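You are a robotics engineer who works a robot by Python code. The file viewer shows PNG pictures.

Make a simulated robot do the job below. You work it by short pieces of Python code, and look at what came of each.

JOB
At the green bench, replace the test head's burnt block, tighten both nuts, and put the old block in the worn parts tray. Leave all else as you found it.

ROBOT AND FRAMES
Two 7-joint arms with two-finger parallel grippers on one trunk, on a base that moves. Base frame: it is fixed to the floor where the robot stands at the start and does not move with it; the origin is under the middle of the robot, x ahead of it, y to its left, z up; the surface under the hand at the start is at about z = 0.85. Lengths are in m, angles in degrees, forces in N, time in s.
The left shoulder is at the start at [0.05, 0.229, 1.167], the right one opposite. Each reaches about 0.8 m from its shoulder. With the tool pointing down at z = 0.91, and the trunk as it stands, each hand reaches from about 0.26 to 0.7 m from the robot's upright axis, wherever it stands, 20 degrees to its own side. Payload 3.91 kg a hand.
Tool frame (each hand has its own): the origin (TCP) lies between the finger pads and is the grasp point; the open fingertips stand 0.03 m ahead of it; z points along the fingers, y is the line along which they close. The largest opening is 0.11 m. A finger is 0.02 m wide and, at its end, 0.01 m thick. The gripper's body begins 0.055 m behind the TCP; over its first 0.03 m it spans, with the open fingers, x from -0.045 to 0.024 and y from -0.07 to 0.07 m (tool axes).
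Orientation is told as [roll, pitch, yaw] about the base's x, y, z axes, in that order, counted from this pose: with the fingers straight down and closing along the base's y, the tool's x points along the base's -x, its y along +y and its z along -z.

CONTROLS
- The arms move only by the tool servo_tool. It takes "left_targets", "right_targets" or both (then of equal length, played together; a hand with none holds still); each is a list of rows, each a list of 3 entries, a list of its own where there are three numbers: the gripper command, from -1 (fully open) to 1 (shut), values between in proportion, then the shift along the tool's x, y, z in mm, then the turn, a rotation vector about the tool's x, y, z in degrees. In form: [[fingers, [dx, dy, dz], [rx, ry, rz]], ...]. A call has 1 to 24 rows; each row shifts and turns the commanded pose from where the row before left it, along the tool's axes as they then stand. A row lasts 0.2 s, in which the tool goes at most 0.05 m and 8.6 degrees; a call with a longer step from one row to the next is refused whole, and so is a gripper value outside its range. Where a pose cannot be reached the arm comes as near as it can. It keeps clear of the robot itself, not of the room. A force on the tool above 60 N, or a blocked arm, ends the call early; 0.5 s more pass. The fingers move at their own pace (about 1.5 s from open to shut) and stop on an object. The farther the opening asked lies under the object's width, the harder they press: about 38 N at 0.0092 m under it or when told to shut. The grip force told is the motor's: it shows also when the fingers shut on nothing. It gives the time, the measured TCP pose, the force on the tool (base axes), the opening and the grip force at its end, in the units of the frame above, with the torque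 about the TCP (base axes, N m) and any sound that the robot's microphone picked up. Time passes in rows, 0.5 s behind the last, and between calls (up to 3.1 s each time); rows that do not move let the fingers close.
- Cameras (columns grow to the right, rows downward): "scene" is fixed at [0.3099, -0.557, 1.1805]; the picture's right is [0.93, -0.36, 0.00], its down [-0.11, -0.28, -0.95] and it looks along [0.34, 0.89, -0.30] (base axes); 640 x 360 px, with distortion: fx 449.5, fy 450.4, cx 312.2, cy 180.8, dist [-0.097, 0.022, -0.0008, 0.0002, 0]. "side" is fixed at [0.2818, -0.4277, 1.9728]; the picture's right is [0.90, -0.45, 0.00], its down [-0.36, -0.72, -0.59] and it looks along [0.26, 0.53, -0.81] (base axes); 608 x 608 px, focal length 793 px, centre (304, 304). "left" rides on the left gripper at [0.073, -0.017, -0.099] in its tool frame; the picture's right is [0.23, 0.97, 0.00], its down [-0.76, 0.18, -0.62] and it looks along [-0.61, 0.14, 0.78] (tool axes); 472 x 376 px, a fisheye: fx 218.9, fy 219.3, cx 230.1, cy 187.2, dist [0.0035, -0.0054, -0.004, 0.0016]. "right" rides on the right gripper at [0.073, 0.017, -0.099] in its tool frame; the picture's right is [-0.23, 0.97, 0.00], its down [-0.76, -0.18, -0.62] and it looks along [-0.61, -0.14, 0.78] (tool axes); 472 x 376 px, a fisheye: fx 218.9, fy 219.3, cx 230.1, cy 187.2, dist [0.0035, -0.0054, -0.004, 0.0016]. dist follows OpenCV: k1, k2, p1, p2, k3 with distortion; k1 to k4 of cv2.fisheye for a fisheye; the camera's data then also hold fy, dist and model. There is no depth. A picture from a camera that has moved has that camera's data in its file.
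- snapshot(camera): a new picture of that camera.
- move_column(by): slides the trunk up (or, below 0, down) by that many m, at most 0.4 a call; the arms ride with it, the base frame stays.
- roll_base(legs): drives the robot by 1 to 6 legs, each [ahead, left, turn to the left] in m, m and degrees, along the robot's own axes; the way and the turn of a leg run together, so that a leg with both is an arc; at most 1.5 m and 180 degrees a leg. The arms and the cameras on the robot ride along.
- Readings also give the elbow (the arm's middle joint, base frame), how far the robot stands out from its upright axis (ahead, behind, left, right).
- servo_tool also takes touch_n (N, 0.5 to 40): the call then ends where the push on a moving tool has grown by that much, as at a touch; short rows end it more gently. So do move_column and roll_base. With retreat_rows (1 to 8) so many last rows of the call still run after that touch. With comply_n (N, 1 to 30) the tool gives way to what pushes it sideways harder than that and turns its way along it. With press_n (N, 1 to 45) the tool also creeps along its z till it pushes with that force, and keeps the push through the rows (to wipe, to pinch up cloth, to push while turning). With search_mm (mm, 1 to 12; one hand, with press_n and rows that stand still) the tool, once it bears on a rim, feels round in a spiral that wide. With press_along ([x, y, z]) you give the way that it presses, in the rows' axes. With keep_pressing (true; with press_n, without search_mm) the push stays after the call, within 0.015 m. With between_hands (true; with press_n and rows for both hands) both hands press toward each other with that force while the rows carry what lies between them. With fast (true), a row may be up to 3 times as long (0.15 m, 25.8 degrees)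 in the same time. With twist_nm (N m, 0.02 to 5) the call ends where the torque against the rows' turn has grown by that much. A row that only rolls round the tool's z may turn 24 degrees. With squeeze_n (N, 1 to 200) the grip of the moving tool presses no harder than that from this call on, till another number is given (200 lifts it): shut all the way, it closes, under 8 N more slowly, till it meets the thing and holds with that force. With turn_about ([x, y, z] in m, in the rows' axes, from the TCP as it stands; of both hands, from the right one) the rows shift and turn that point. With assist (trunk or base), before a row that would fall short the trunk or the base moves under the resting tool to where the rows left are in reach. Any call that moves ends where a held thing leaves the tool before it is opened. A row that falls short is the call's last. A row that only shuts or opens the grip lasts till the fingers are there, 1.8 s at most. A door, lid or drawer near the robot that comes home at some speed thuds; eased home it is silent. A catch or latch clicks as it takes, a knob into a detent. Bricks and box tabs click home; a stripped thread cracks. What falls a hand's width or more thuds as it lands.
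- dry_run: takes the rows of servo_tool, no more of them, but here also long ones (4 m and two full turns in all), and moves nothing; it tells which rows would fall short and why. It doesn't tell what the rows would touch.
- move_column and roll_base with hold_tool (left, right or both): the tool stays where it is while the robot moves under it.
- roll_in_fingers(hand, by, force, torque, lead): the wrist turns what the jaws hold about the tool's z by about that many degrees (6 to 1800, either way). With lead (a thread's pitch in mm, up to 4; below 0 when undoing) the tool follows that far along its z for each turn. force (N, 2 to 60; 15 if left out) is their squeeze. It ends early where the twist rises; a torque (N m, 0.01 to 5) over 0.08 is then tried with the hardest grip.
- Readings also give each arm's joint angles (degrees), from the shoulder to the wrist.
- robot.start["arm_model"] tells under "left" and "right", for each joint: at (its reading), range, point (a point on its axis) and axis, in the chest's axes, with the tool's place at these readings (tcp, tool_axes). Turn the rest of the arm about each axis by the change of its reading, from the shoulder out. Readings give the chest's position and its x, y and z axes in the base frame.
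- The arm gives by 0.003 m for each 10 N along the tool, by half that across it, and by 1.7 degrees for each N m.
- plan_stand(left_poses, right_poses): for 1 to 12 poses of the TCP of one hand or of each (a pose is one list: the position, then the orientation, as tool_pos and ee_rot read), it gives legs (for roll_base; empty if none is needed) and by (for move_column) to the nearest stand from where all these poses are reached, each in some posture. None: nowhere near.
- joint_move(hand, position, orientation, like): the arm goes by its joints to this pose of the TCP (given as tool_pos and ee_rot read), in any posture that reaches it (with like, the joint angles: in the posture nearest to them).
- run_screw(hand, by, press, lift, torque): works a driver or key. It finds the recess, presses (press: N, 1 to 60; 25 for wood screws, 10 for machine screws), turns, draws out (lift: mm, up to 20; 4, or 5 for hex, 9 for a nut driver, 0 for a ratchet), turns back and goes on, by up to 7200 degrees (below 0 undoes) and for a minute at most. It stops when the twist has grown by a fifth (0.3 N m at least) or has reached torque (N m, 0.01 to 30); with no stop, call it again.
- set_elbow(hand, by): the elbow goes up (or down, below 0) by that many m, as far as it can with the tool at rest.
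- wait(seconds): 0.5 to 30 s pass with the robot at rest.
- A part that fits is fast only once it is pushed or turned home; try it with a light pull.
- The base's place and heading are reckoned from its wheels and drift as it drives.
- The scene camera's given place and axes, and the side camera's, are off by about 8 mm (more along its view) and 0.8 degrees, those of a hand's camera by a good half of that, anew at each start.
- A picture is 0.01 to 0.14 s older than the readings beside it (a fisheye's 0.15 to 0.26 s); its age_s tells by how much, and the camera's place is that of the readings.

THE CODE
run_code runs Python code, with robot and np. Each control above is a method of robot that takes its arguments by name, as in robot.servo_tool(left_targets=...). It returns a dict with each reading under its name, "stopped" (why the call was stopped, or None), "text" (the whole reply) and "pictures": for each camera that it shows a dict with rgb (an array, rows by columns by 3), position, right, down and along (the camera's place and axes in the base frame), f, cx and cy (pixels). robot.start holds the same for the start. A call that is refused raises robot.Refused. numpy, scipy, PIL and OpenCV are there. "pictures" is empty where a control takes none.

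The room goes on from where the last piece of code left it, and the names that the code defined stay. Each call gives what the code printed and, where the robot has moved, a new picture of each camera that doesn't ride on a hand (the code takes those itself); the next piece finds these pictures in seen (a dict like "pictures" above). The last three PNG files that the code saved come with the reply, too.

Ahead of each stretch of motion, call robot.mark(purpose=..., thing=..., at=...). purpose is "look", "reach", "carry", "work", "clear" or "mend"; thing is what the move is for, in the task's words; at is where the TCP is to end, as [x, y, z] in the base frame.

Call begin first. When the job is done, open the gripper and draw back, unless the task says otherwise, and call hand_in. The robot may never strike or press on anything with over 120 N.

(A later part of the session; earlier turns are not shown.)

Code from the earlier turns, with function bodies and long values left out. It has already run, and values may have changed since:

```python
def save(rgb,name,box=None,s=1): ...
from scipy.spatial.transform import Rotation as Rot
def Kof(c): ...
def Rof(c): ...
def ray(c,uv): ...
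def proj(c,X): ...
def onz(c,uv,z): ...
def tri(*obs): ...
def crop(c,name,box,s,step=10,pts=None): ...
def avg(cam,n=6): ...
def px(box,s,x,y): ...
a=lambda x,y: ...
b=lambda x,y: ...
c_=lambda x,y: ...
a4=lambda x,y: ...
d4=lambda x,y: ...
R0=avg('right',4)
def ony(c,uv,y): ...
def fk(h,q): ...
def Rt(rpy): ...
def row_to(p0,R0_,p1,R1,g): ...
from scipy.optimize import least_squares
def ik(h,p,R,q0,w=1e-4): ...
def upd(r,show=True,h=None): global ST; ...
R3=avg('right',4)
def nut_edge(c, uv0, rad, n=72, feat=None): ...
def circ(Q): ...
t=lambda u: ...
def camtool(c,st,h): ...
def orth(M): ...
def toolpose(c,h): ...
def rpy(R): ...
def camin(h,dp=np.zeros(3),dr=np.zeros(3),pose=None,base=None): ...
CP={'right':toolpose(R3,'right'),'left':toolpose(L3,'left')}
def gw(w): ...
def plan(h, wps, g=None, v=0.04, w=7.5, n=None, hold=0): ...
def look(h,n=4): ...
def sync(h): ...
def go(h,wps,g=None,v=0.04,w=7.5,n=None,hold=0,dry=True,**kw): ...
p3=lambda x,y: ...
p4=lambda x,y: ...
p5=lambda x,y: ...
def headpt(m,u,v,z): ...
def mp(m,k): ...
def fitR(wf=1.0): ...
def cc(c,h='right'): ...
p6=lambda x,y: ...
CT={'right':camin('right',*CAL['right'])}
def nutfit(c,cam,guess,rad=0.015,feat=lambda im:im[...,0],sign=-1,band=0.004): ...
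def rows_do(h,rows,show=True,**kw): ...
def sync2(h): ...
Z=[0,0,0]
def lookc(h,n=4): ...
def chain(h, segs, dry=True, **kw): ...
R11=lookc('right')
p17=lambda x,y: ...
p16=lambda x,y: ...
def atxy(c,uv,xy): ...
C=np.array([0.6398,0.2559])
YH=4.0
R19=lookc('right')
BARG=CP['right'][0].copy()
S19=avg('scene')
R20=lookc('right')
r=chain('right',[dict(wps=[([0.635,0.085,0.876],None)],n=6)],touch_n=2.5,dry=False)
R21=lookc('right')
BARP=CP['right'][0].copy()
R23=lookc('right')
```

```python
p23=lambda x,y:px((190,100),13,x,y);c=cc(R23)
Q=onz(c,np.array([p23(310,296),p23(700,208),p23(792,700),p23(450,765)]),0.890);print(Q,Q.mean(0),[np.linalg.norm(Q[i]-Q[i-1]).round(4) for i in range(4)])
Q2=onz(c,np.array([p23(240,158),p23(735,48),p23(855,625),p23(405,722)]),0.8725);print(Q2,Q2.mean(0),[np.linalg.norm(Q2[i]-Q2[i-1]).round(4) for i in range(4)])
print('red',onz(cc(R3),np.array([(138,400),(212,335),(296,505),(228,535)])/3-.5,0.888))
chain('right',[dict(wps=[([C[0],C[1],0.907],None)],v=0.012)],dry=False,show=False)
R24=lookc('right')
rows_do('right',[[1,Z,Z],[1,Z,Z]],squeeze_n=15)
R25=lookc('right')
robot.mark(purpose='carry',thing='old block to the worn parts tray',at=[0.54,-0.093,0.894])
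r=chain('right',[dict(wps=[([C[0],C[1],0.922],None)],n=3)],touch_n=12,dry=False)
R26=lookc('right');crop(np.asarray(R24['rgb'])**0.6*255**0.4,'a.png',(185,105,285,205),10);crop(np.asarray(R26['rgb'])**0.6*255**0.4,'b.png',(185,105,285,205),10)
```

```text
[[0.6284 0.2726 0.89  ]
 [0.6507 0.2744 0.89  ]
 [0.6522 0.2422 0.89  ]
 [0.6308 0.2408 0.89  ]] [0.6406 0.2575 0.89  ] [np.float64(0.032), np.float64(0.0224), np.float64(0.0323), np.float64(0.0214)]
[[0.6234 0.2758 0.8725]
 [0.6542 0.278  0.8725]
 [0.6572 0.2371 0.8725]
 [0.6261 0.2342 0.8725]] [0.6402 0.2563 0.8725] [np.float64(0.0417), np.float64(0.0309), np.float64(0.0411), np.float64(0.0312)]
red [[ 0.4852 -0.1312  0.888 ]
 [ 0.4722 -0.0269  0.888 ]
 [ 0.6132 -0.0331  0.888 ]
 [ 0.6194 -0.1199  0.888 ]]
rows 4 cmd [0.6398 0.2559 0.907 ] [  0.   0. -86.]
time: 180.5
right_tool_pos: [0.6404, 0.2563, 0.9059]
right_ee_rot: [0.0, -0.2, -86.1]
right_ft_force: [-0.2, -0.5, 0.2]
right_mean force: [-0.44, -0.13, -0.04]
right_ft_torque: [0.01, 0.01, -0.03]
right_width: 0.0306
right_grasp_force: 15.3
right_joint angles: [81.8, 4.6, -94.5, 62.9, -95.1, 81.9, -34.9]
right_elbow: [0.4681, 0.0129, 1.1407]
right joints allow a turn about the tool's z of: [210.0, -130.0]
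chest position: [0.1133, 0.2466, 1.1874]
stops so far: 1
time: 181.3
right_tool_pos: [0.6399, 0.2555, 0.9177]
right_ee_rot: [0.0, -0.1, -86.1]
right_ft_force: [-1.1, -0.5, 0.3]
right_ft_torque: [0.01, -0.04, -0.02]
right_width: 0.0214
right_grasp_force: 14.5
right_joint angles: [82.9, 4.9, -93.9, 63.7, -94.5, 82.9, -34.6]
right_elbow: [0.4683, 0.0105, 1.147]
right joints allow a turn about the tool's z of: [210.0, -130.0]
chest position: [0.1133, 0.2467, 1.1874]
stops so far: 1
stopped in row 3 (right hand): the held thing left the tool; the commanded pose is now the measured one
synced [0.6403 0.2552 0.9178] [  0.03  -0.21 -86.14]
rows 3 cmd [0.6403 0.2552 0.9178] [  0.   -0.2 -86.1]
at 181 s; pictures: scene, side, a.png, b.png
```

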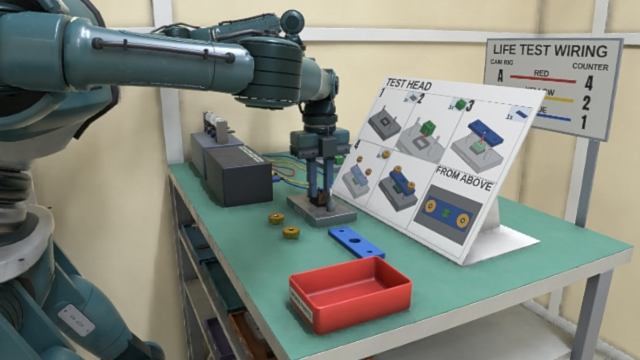

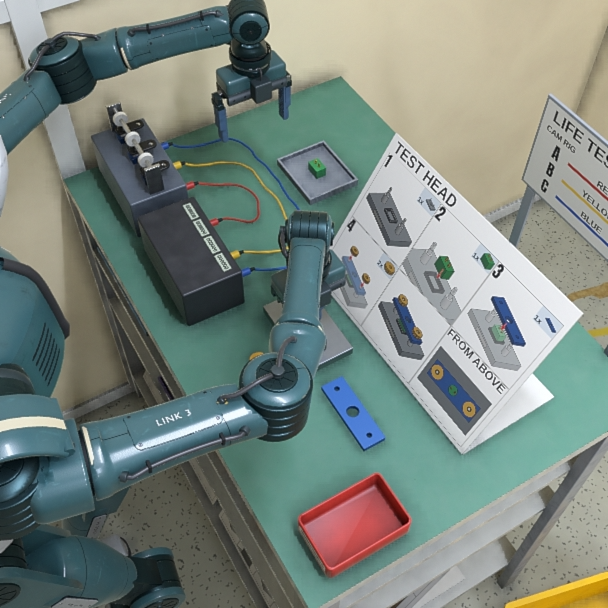

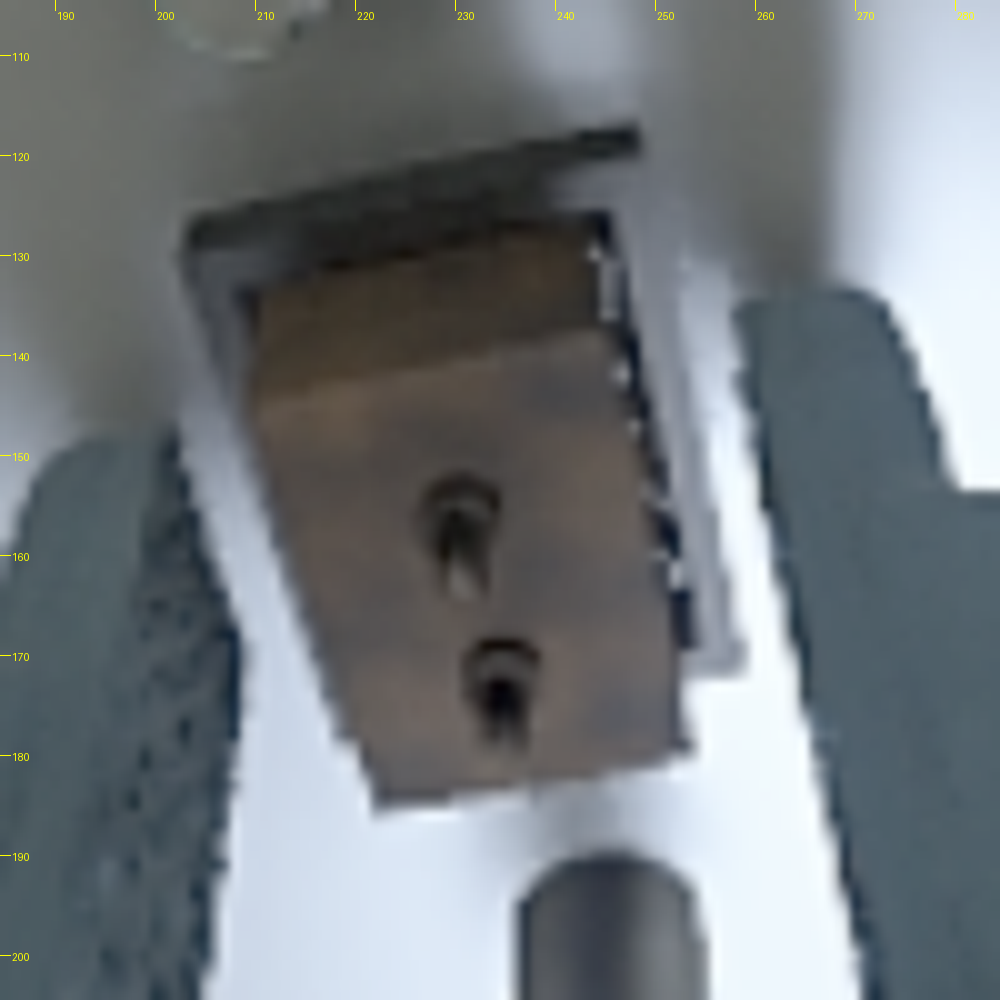

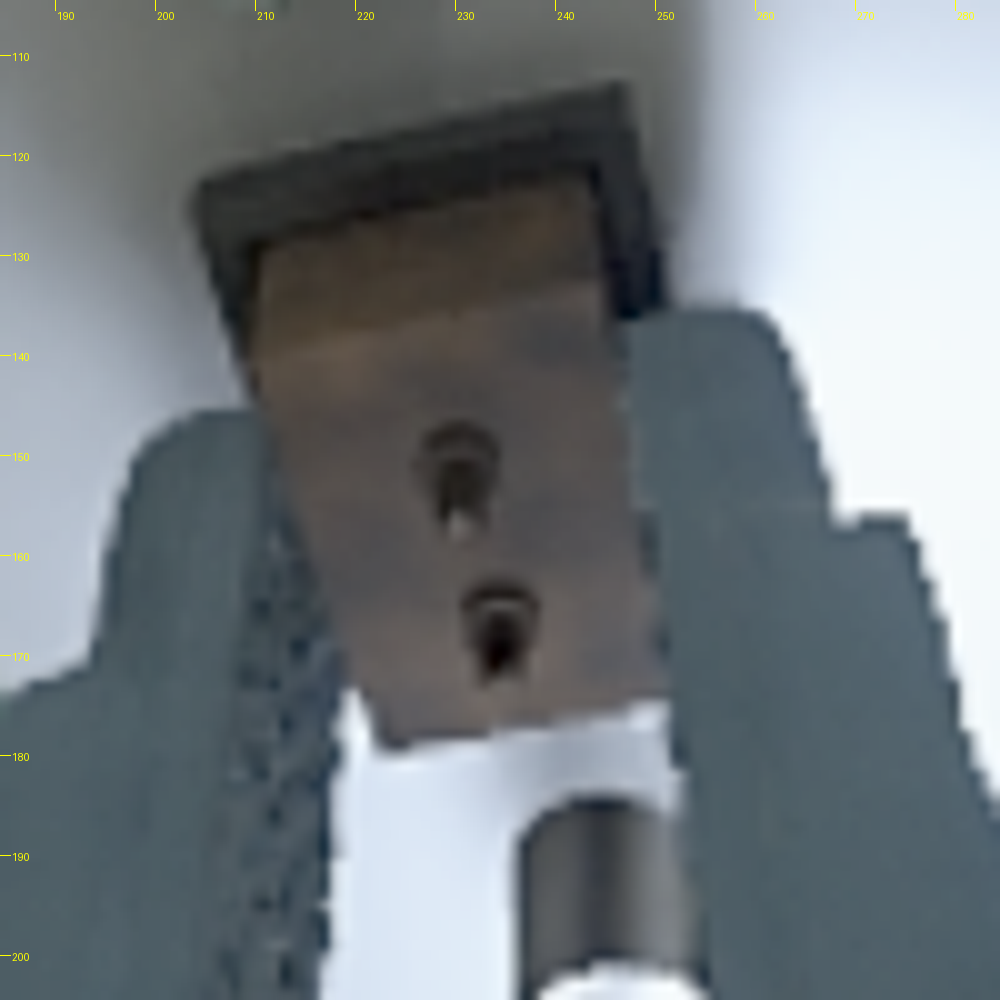

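```python
S26=avg('scene',8);crop(np.asarray(S26['rgb'])**0.7*255**0.3,'a.png',(295,170,345,220),20,5)
crop(np.asarray(R11['rgb'])**0.5*255**0.5,'b.png',(360,90,470,210),9)
crop(np.asarray(R25['rgb'])**0.6*255**0.4,'c.png',(185,105,285,205),10)
p24=lambda x,y:px((185,105),10,x,y)
def rectfit(cam,uvs,a,b,x0):
    def f(x):
        R=Rot.from_euler('z',x[3],degrees=True).as_matrix();return np.concatenate([proj(cam,x[:3]+R@np.array([sx*a/2,sy*b/2,0]))-uv for (sx,sy),uv in uvs])
    s=least_squares(f,x0,x_scale='jac');return s.x,np.abs(s.fun).max()
print(rectfit(CT['right'],[((1,-1),p24(245,408)),((1,1),p24(612,326)),((-1,1),p24(697,752)),((-1,-1),p24(373,815))],0.032,0.022,[0,0,0.02,0]))
print(rectfit(CT['right'],[((1,-1),p24(248,360)),((1,1),p24(605,280)),((-1,-1),p24(380,757))],0.032,0.022,[0,0,0.02,0]))
print(rectfit(CT['right'],[((1,-1),p23(310,296)),((1,1),p23(700,208)),((-1,1),p23(792,700)),((-1,-1),p23(450,765))],0.032,0.022,[0,0,0.02,0]))
```

```text
(array([0.0009, 0.0004, 0.0156, 0.1793]), np.float64(0.5057700490456227))
(array([ 0.0015,  0.0006,  0.0208, -0.25  ]), np.float64(0.3789188476557399))
(array([0.0017, 0.0009, 0.0498, 0.3589]), np.float64(0.472268073070893))
at 181 s; pictures: a.png, b.png, c.png
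```

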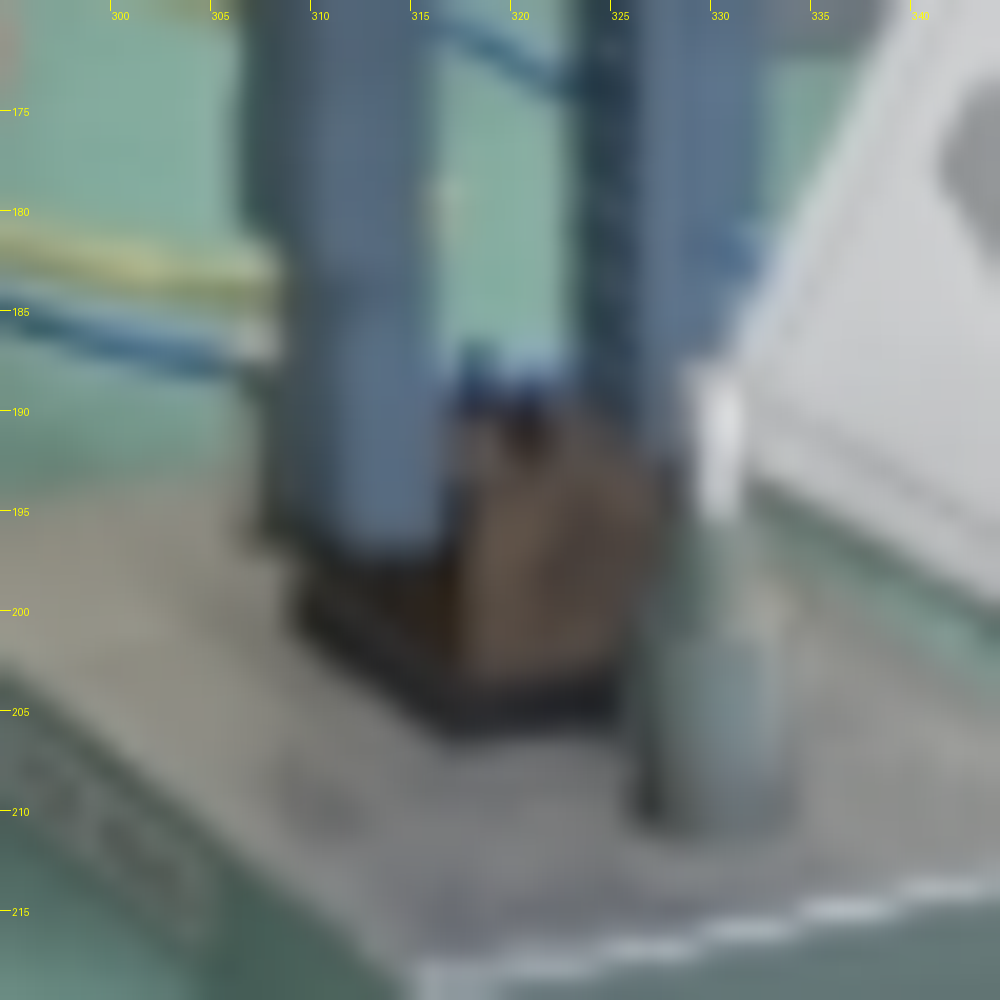

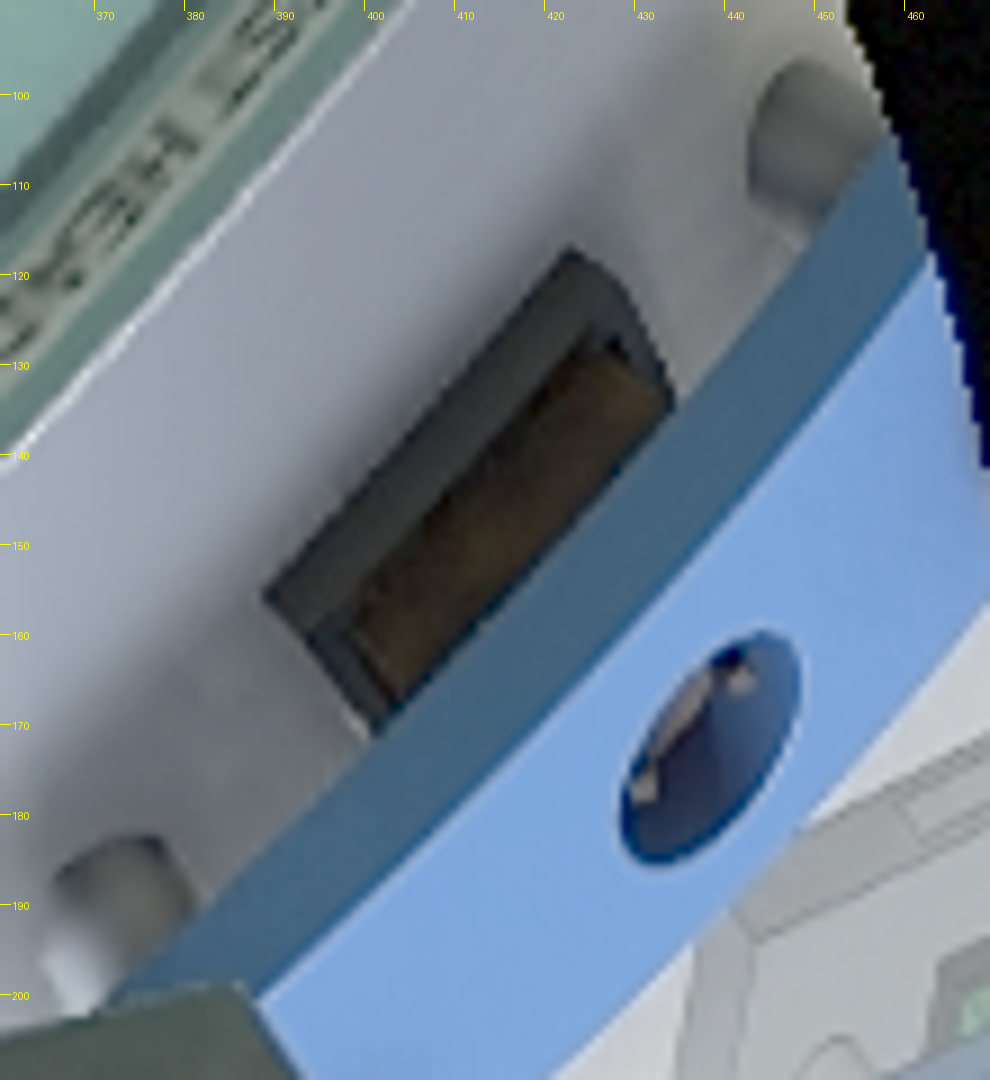

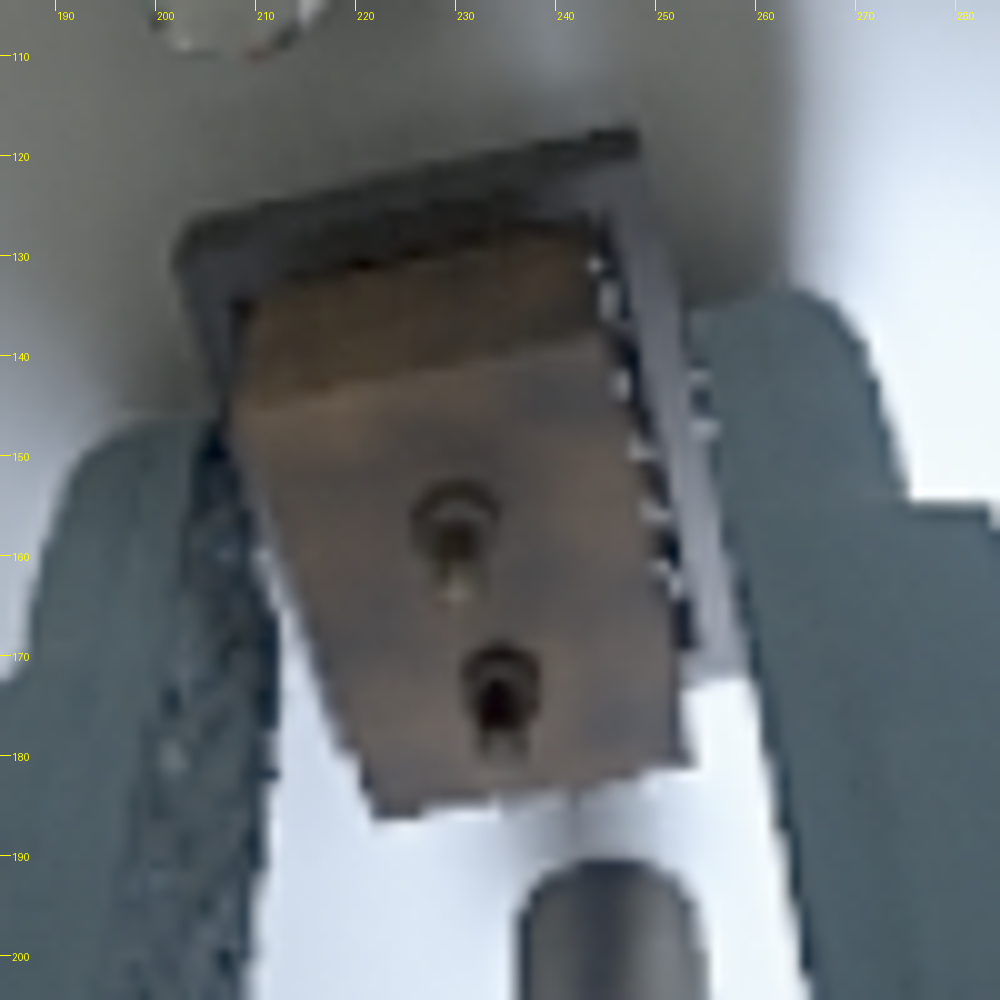

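```python
print(onz(R0,np.array([(443,437),(568,390),(648,568),(535,598)])/3-.5,0.888))
p=CP['right'][0].copy()
chain('right',[dict(wps=[(p+[0,0,0.012],None)],n=2),dict(wps=[([0.632,0.250,0.962],[0,0,-86]),([0.60,0.17,0.978],None),([0.552,-0.04,0.97],None),([0.543,-0.083,0.95],None)],v=0.035)])
R27=lookc('right');save(R27['rgb'],'a.png',None,3)
```

```text
[[ 0.4751 -0.126   0.888 ]
 [ 0.4674 -0.0417  0.888 ]
 [ 0.6008 -0.0317  0.888 ]
 [ 0.6087 -0.1165  0.888 ]]
time: 185.2
right_tool_pos: [0.5419, -0.0824, 0.9508]
right_ee_rot: [0.0, -0.2, -86.1]
right_ft_force: [-1.1, -0.5, -0.5]
right_ft_torque: [-0.04, -0.01, 0.01]
right_width: 0.0211
right_grasp_force: 14.1
right_joint angles: [85.2, 66.8, -92.8, 106.9, -94.1, 83.8, -53.6]
right_elbow: [0.3019, -0.2546, 1.1758]
right joints allow a turn about the tool's z of: [220.0, -110.0]
chest position: [0.1124, 0.248, 1.188]
stops so far: 1
rows 16 cmd [ 0.543 -0.083  0.95 ] [  0.   0. -86.]
at 185 s; pictures: scene, side, a.png
```

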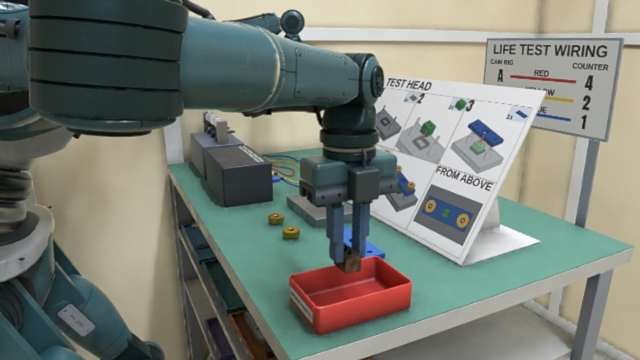

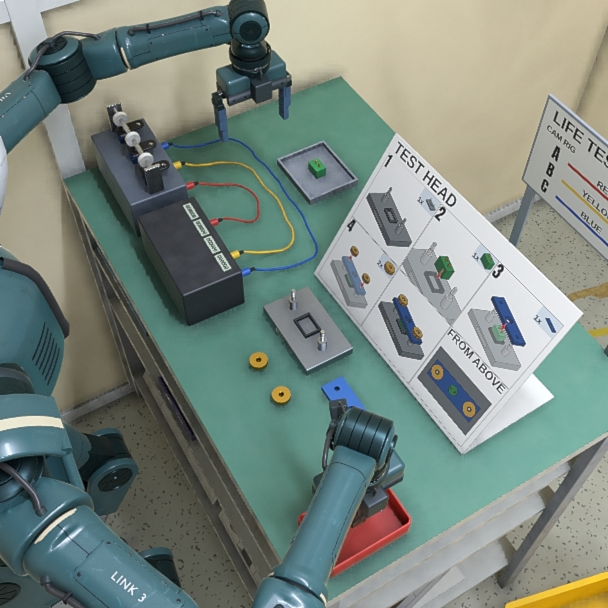

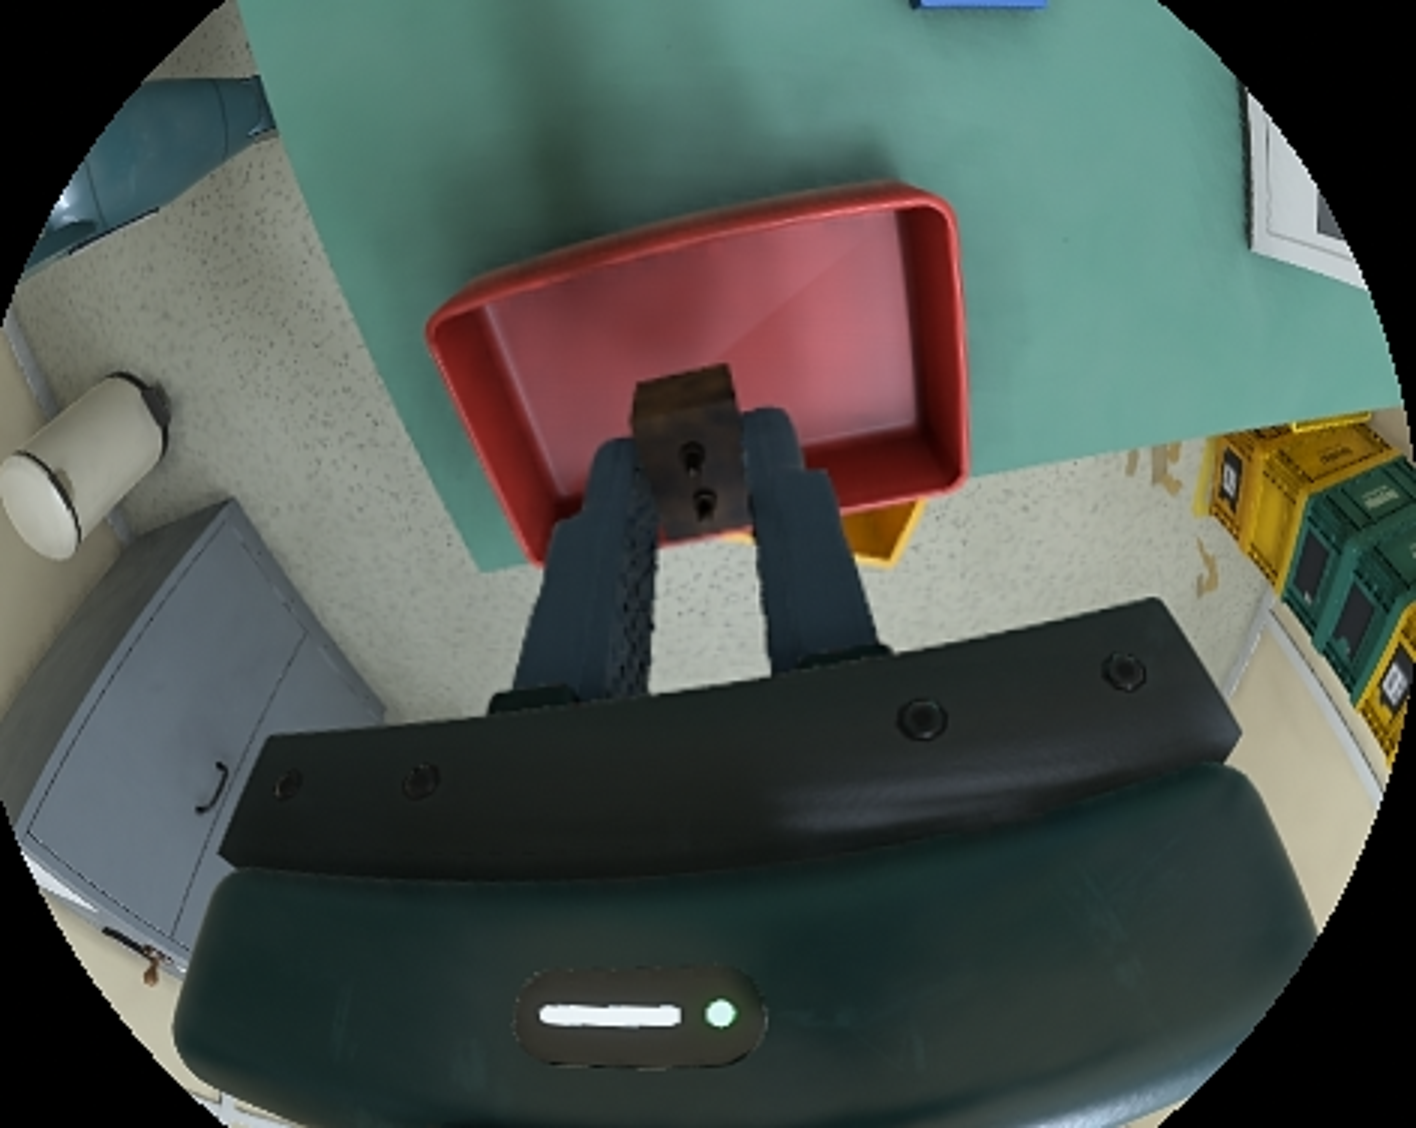

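```python
chain('right',[dict(wps=[([0.541,-0.082,0.905],None)],v=0.02)],dry=False,show=False)
r=chain('right',[dict(wps=[([0.541,-0.082,0.889],None)],n=7)],touch_n=2.5,dry=False)
assert r['stopped']
robot.mark(purpose='clear',thing='old block',at=[0.575,-0.02,0.955])
rows_do('right',[[gw(0.04),Z,Z]],show=False)
p=CP['right'][0].copy()
chain('right',[dict(wps=[(p+[0,0,0.03],None),([0.55,-0.065,0.953],None),([0.575,-0.02,0.958],[0,0,-86])],v=0.03,g=gw(0.051))])
S28=avg('scene',8);D28=avg('side',6)
crop(np.asarray(S28['rgb'])**0.7*255**0.3,'a.png',(295,170,345,220),20,5);crop(D28,'b.png',(280,285,340,355),15)
L4=lookc('left',6);crop(L4,'c.png',(270,90,350,170),13)
print(L4['mpose'][0],rpy(L4['mpose'][1]),CP['left'][0])
p11=lambda x,y:px((360,90),9,x,y)
c=cc(R11)
for uv in (p11(263,597),p11(305,638)): print(atxy(c,uv,[0.6261,0.2342]))
for uv in (p11(572,246),p11(617,283)): print(atxy(c,uv,[0.6234,0.2758]))
print(atxy(CT['right'],np.array((728,364))/3-.5,[0.0175,0.0116]),atxy(CT['right'],np.array((637,382))/3-.5,[0.0175,-0.0104]))
```

```text
rows 3 cmd [ 0.541 -0.082  0.905] [  0.   0. -86.]
time: 187.9
right_tool_pos: [0.5412, -0.081, 0.8992]
right_ee_rot: [0.0, -0.1, -86.1]
right_ft_force: [0.3, 1.2, 1.2]
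right_ft_torque: [0.03, 0.0, 0.02]
right_width: 0.0211
right_grasp_force: 14.1
right_joint angles: [79.1, 65.3, -94.9, 104.8, -98.4, 77.1, -53.2]
right_elbow: [0.3082, -0.2538, 1.1592]
right joints allow a turn about the tool's z of: [220.0, -110.0]
chest position: [0.1124, 0.248, 1.1878]
stops so far: 1
stopped in row 5 (right hand): the force on the tool changed by as much as was asked; the commanded pose now lies on the row's line, as far along as the tool got
synced [ 0.5411 -0.0813  0.8986] [  0.06  -0.29 -86.19]
rows 7 cmd [ 0.5411 -0.0813  0.8986] [  0.1  -0.3 -86.2]
time: 190.0
right_tool_pos: [0.5733, -0.0189, 0.9577]
right_ee_rot: [-0.3, 0.5, -85.6]
right_ft_force: [-0.3, 0.3, -0.3]
right_ft_torque: [-0.01, 0.01, 0.01]
right_width: 0.0514
right_grasp_force: 0.1
right_joint angles: [84.3, 55.2, -90.0, 101.7, -93.6, 86.0, -47.9]
right_elbow: [0.3561, -0.2232, 1.1699]
right joints allow a turn about the tool's z of: [220.0, -120.0]
chest position: [0.1124, 0.2478, 1.1878]
stops so far: 1
rows 5 cmd [ 0.575 -0.02   0.958] [  0.   0. -86.]
[0.6972 0.5913 1.0513] [  0.0226  -0.0183 -86.0059] [0.6969 0.5907 1.0521]
[0.6258 0.2366 0.8703]
[0.6257 0.2368 0.8765]
[0.6227 0.2774 0.8702]
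[0.6228 0.2771 0.8762]
[0.0176 0.0109 0.0405] [ 0.0176 -0.0106  0.0414]
at 190 s; pictures: scene, side, a.png, b.png, c.png
```

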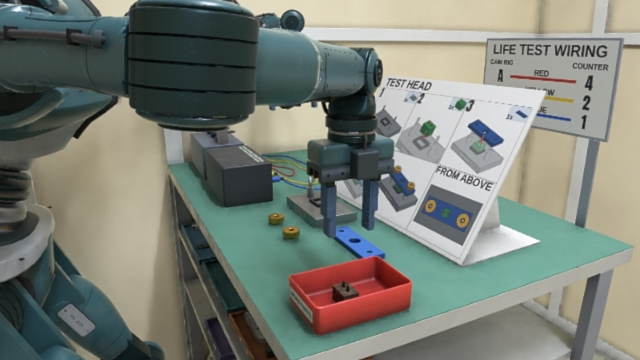

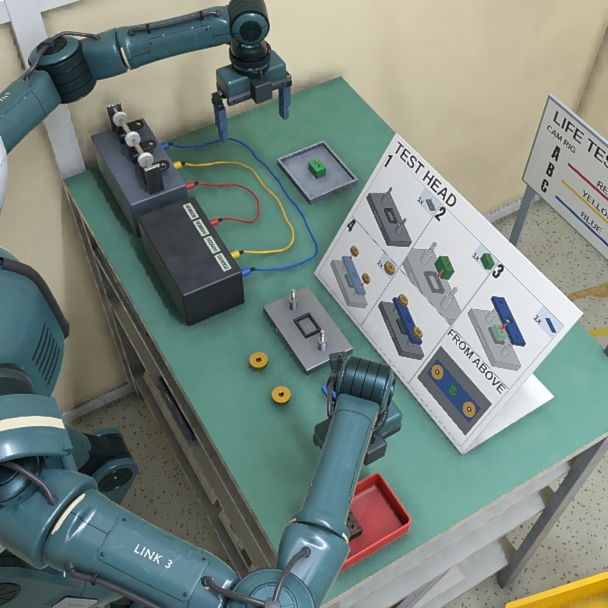

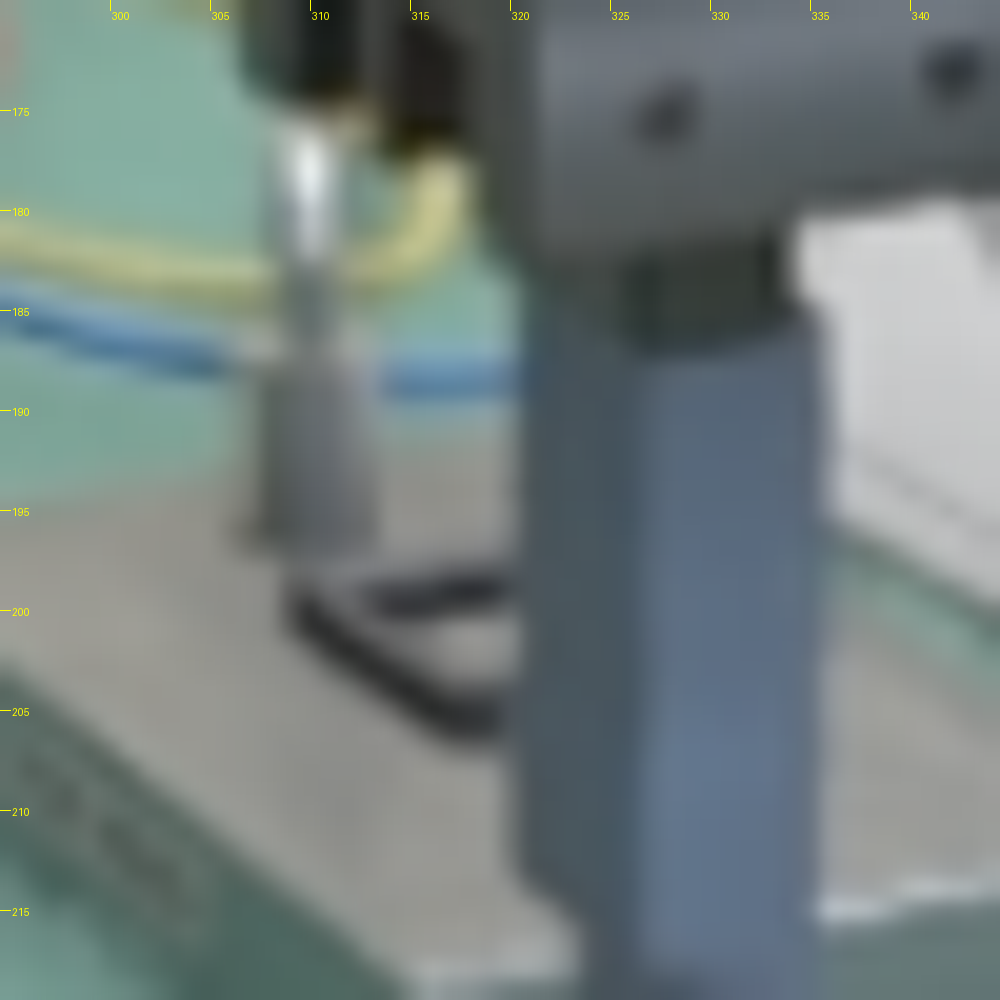

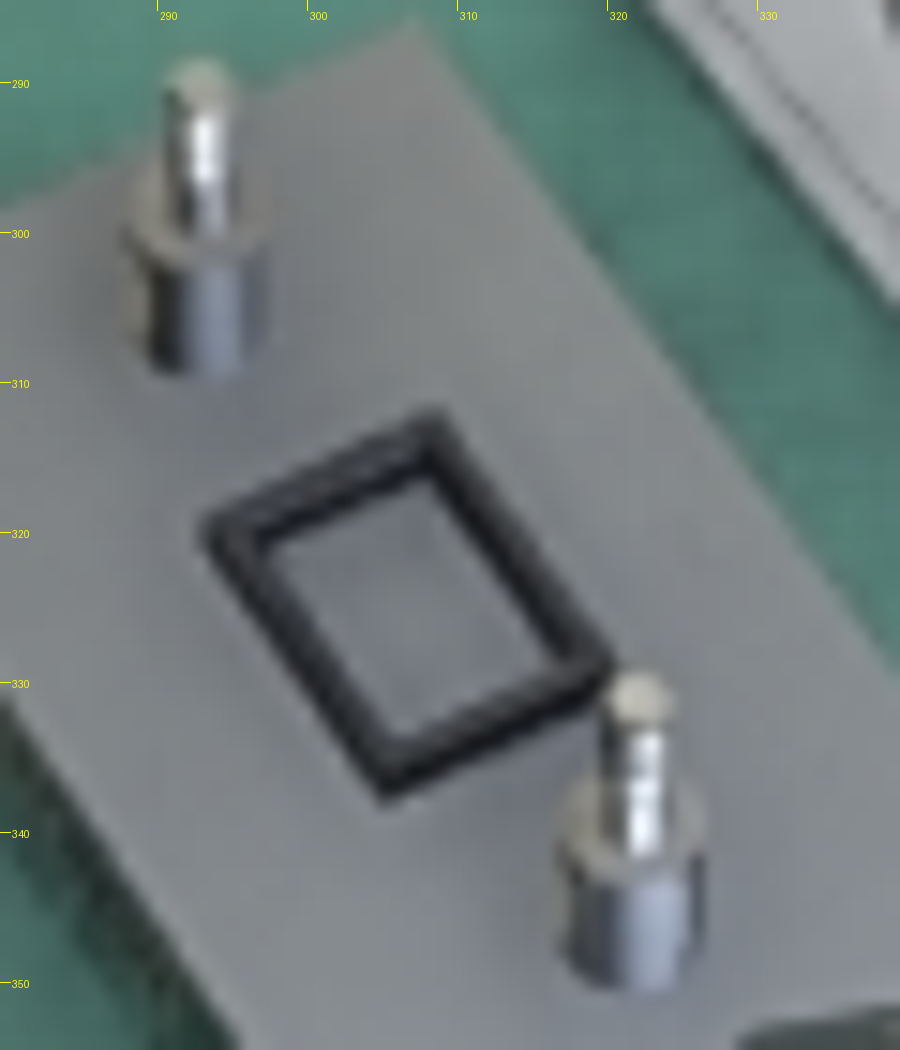

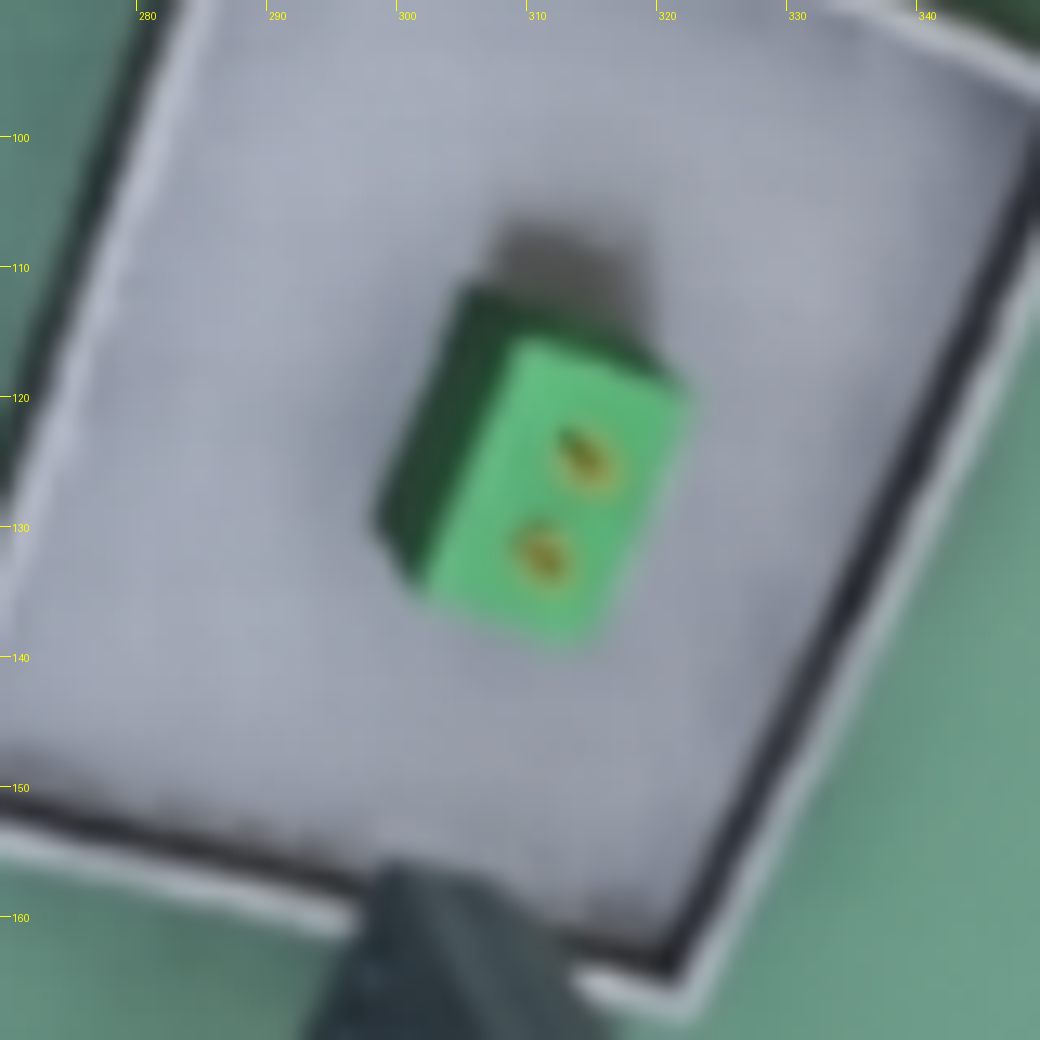

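```python
pl=lambda x,y:px((270,90),13,x,y)
uv=np.array([pl(515,332),pl(700,395),pl(582,657),pl(415,603)])
for z in (0.872,0.876,0.88):
    Q=onz(L4,uv,z);print(z,Q.mean(0),[np.linalg.norm(Q[i]-Q[i-1]).round(4) for i in range(4)],np.degrees(np.arctan2(-(Q[0]+Q[1]-Q[2]-Q[3])[0],(Q[0]+Q[1]-Q[2]-Q[3])[1])))
crop(L4,'a.png',(105,105,175,175),13);crop(L4,'b.png',(275,145,345,215),13)
rows,_=plan('left',[([0.74,0.593,1.01],[0,-11,-45]),([0.778,0.595,0.955],[0,-26,4])],gw(0.048));print(len(rows),robot.dry_run(left_targets=rows)['text'])
```

```text
0.872 [0.8203 0.588  0.872 ] [np.float64(0.0333), np.float64(0.0236), np.float64(0.0338), np.float64(0.022)] 4.8740008036005555
0.876 [0.8182 0.5891 0.876 ] [np.float64(0.0328), np.float64(0.0233), np.float64(0.0333), np.float64(0.0217)] 4.874000803600646
0.88 [0.8162 0.5902 0.88  ] [np.float64(0.0324), np.float64(0.0229), np.float64(0.0328), np.float64(0.0214)] 4.874000803600635
16 every row is in reach
at 190 s; pictures: scene, side, a.png, b.png
```

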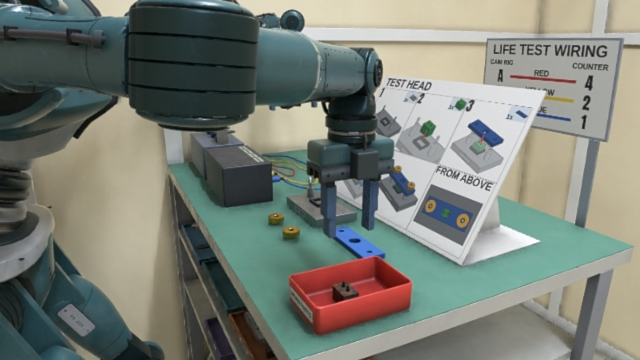

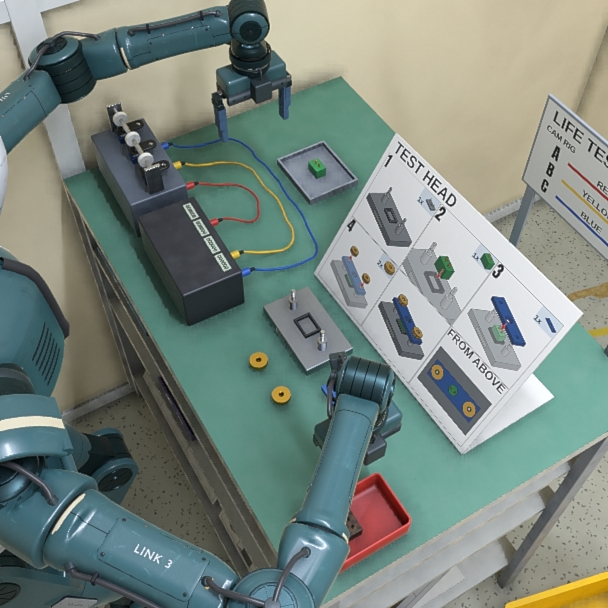

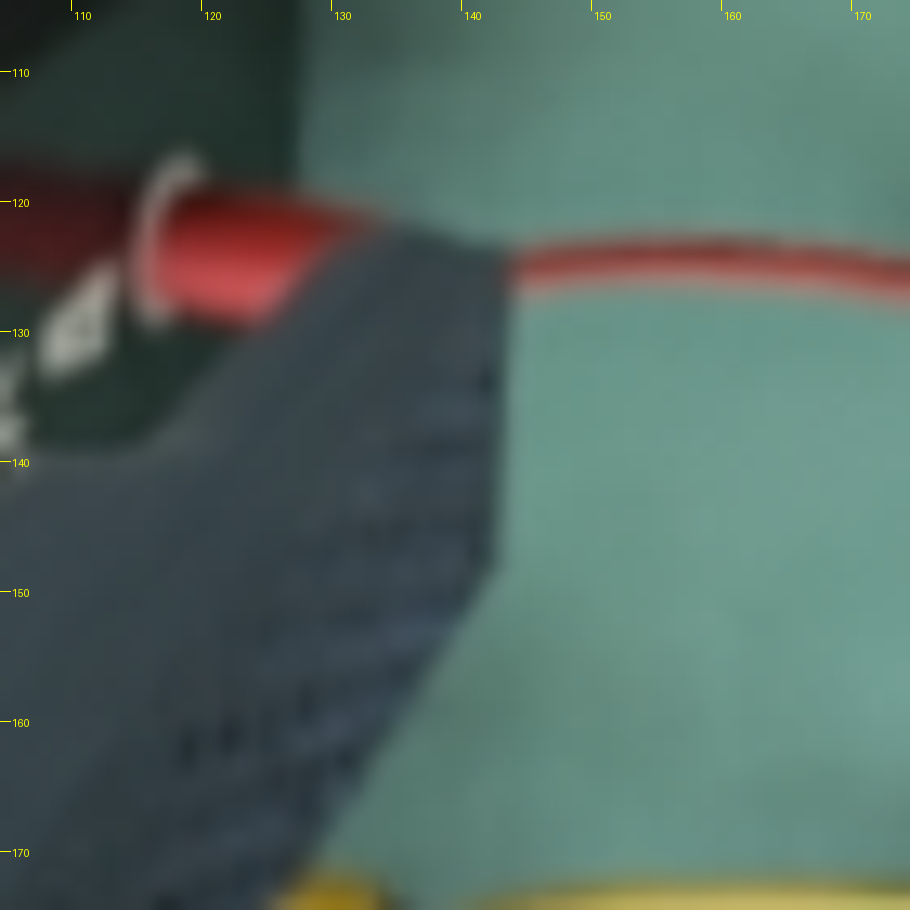

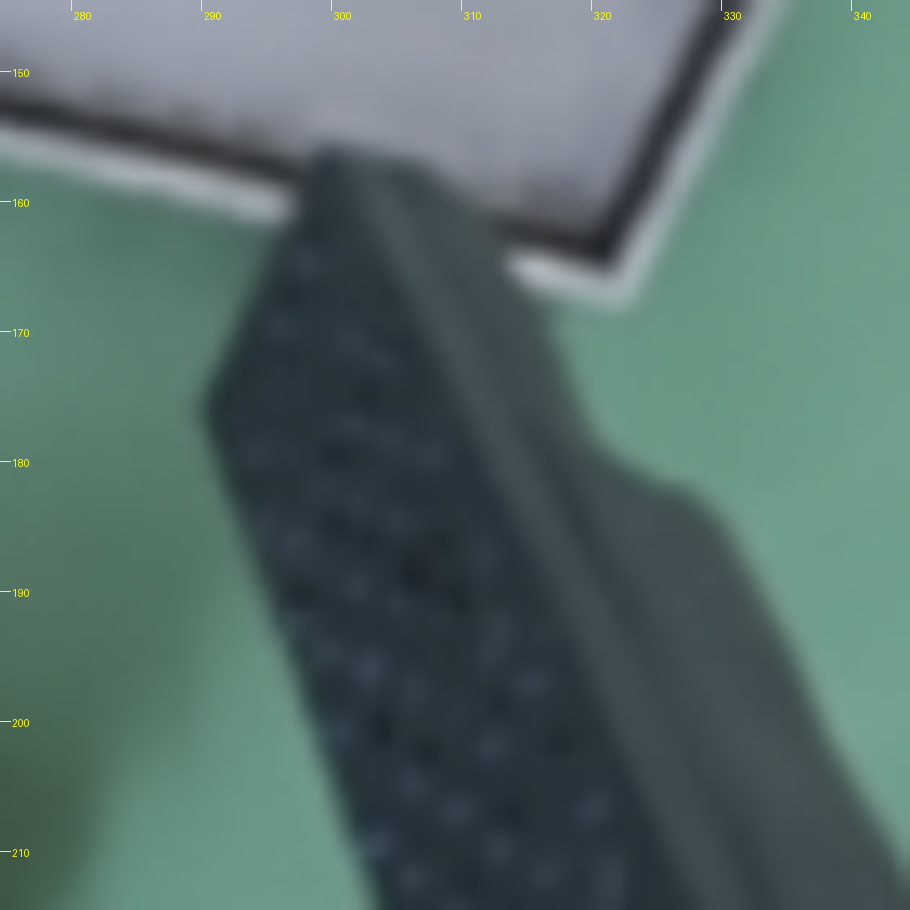

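```python
FL=[((144.2,123.4),1,-1,0.11),((142.8,148.6),-1,-1,0.11),((299.4,155.0),1,1,0.11),((289.8,176.0),-1,1,0.11)]
for f in FL: print(onz(camin('left'),f[0],0.03))
CP['left']=(np.array([0.6975,0.5912,1.0514]),Rt([0,0,-86]));L4['pose']=CP['left']
robot.mark(purpose='reach',thing='new block',at=[0.81,0.59,0.893])
chain('left',[dict(wps=[([0.742,0.591,1.005],[0,-12,-43]),([0.790,0.590,0.945],[0,-26,4.5])],g=gw(0.05))])
L5=lookc('left',6);save(L5['rgb'],'a.png',None,3);crop(L5,'b.png',(170,100,290,200),9);print(L5['mpose'][0],rpy(L5['mpose'][1]))
```

```text
[ 0.0119 -0.0605  0.03  ]
[-0.0075 -0.061   0.03  ]
[0.0119 0.0471 0.03  ]
[-0.0068  0.0471  0.03  ]
time: 193.5
left_tool_pos: [0.7907, 0.5888, 0.9451]
left_ee_rot: [0.0, -26.1, 4.6]
left_ft_force: [-0.2, -0.1, -0.1]
left_ft_torque: [0.0, -0.01, 0.01]
left_width: 0.0504
left_grasp_force: 0.1
left_joint angles: [75.1, 37.5, -74.1, 55.3, 66.5, -64.4, 23.4]
left_elbow: [0.4134, 0.6468, 1.1278]
left joints allow a turn about the tool's z of: [190.0, -150.0]
chest position: [0.1123, 0.2464, 1.1867]
stops so far: 1
rows 16 cmd [0.79  0.59  0.945] [ -0.  -26.    4.5]
[0.79   0.59   0.9443] [ -0.0085 -26.0755   4.6836]
at 193 s; pictures: scene, side, a.png, b.png
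```

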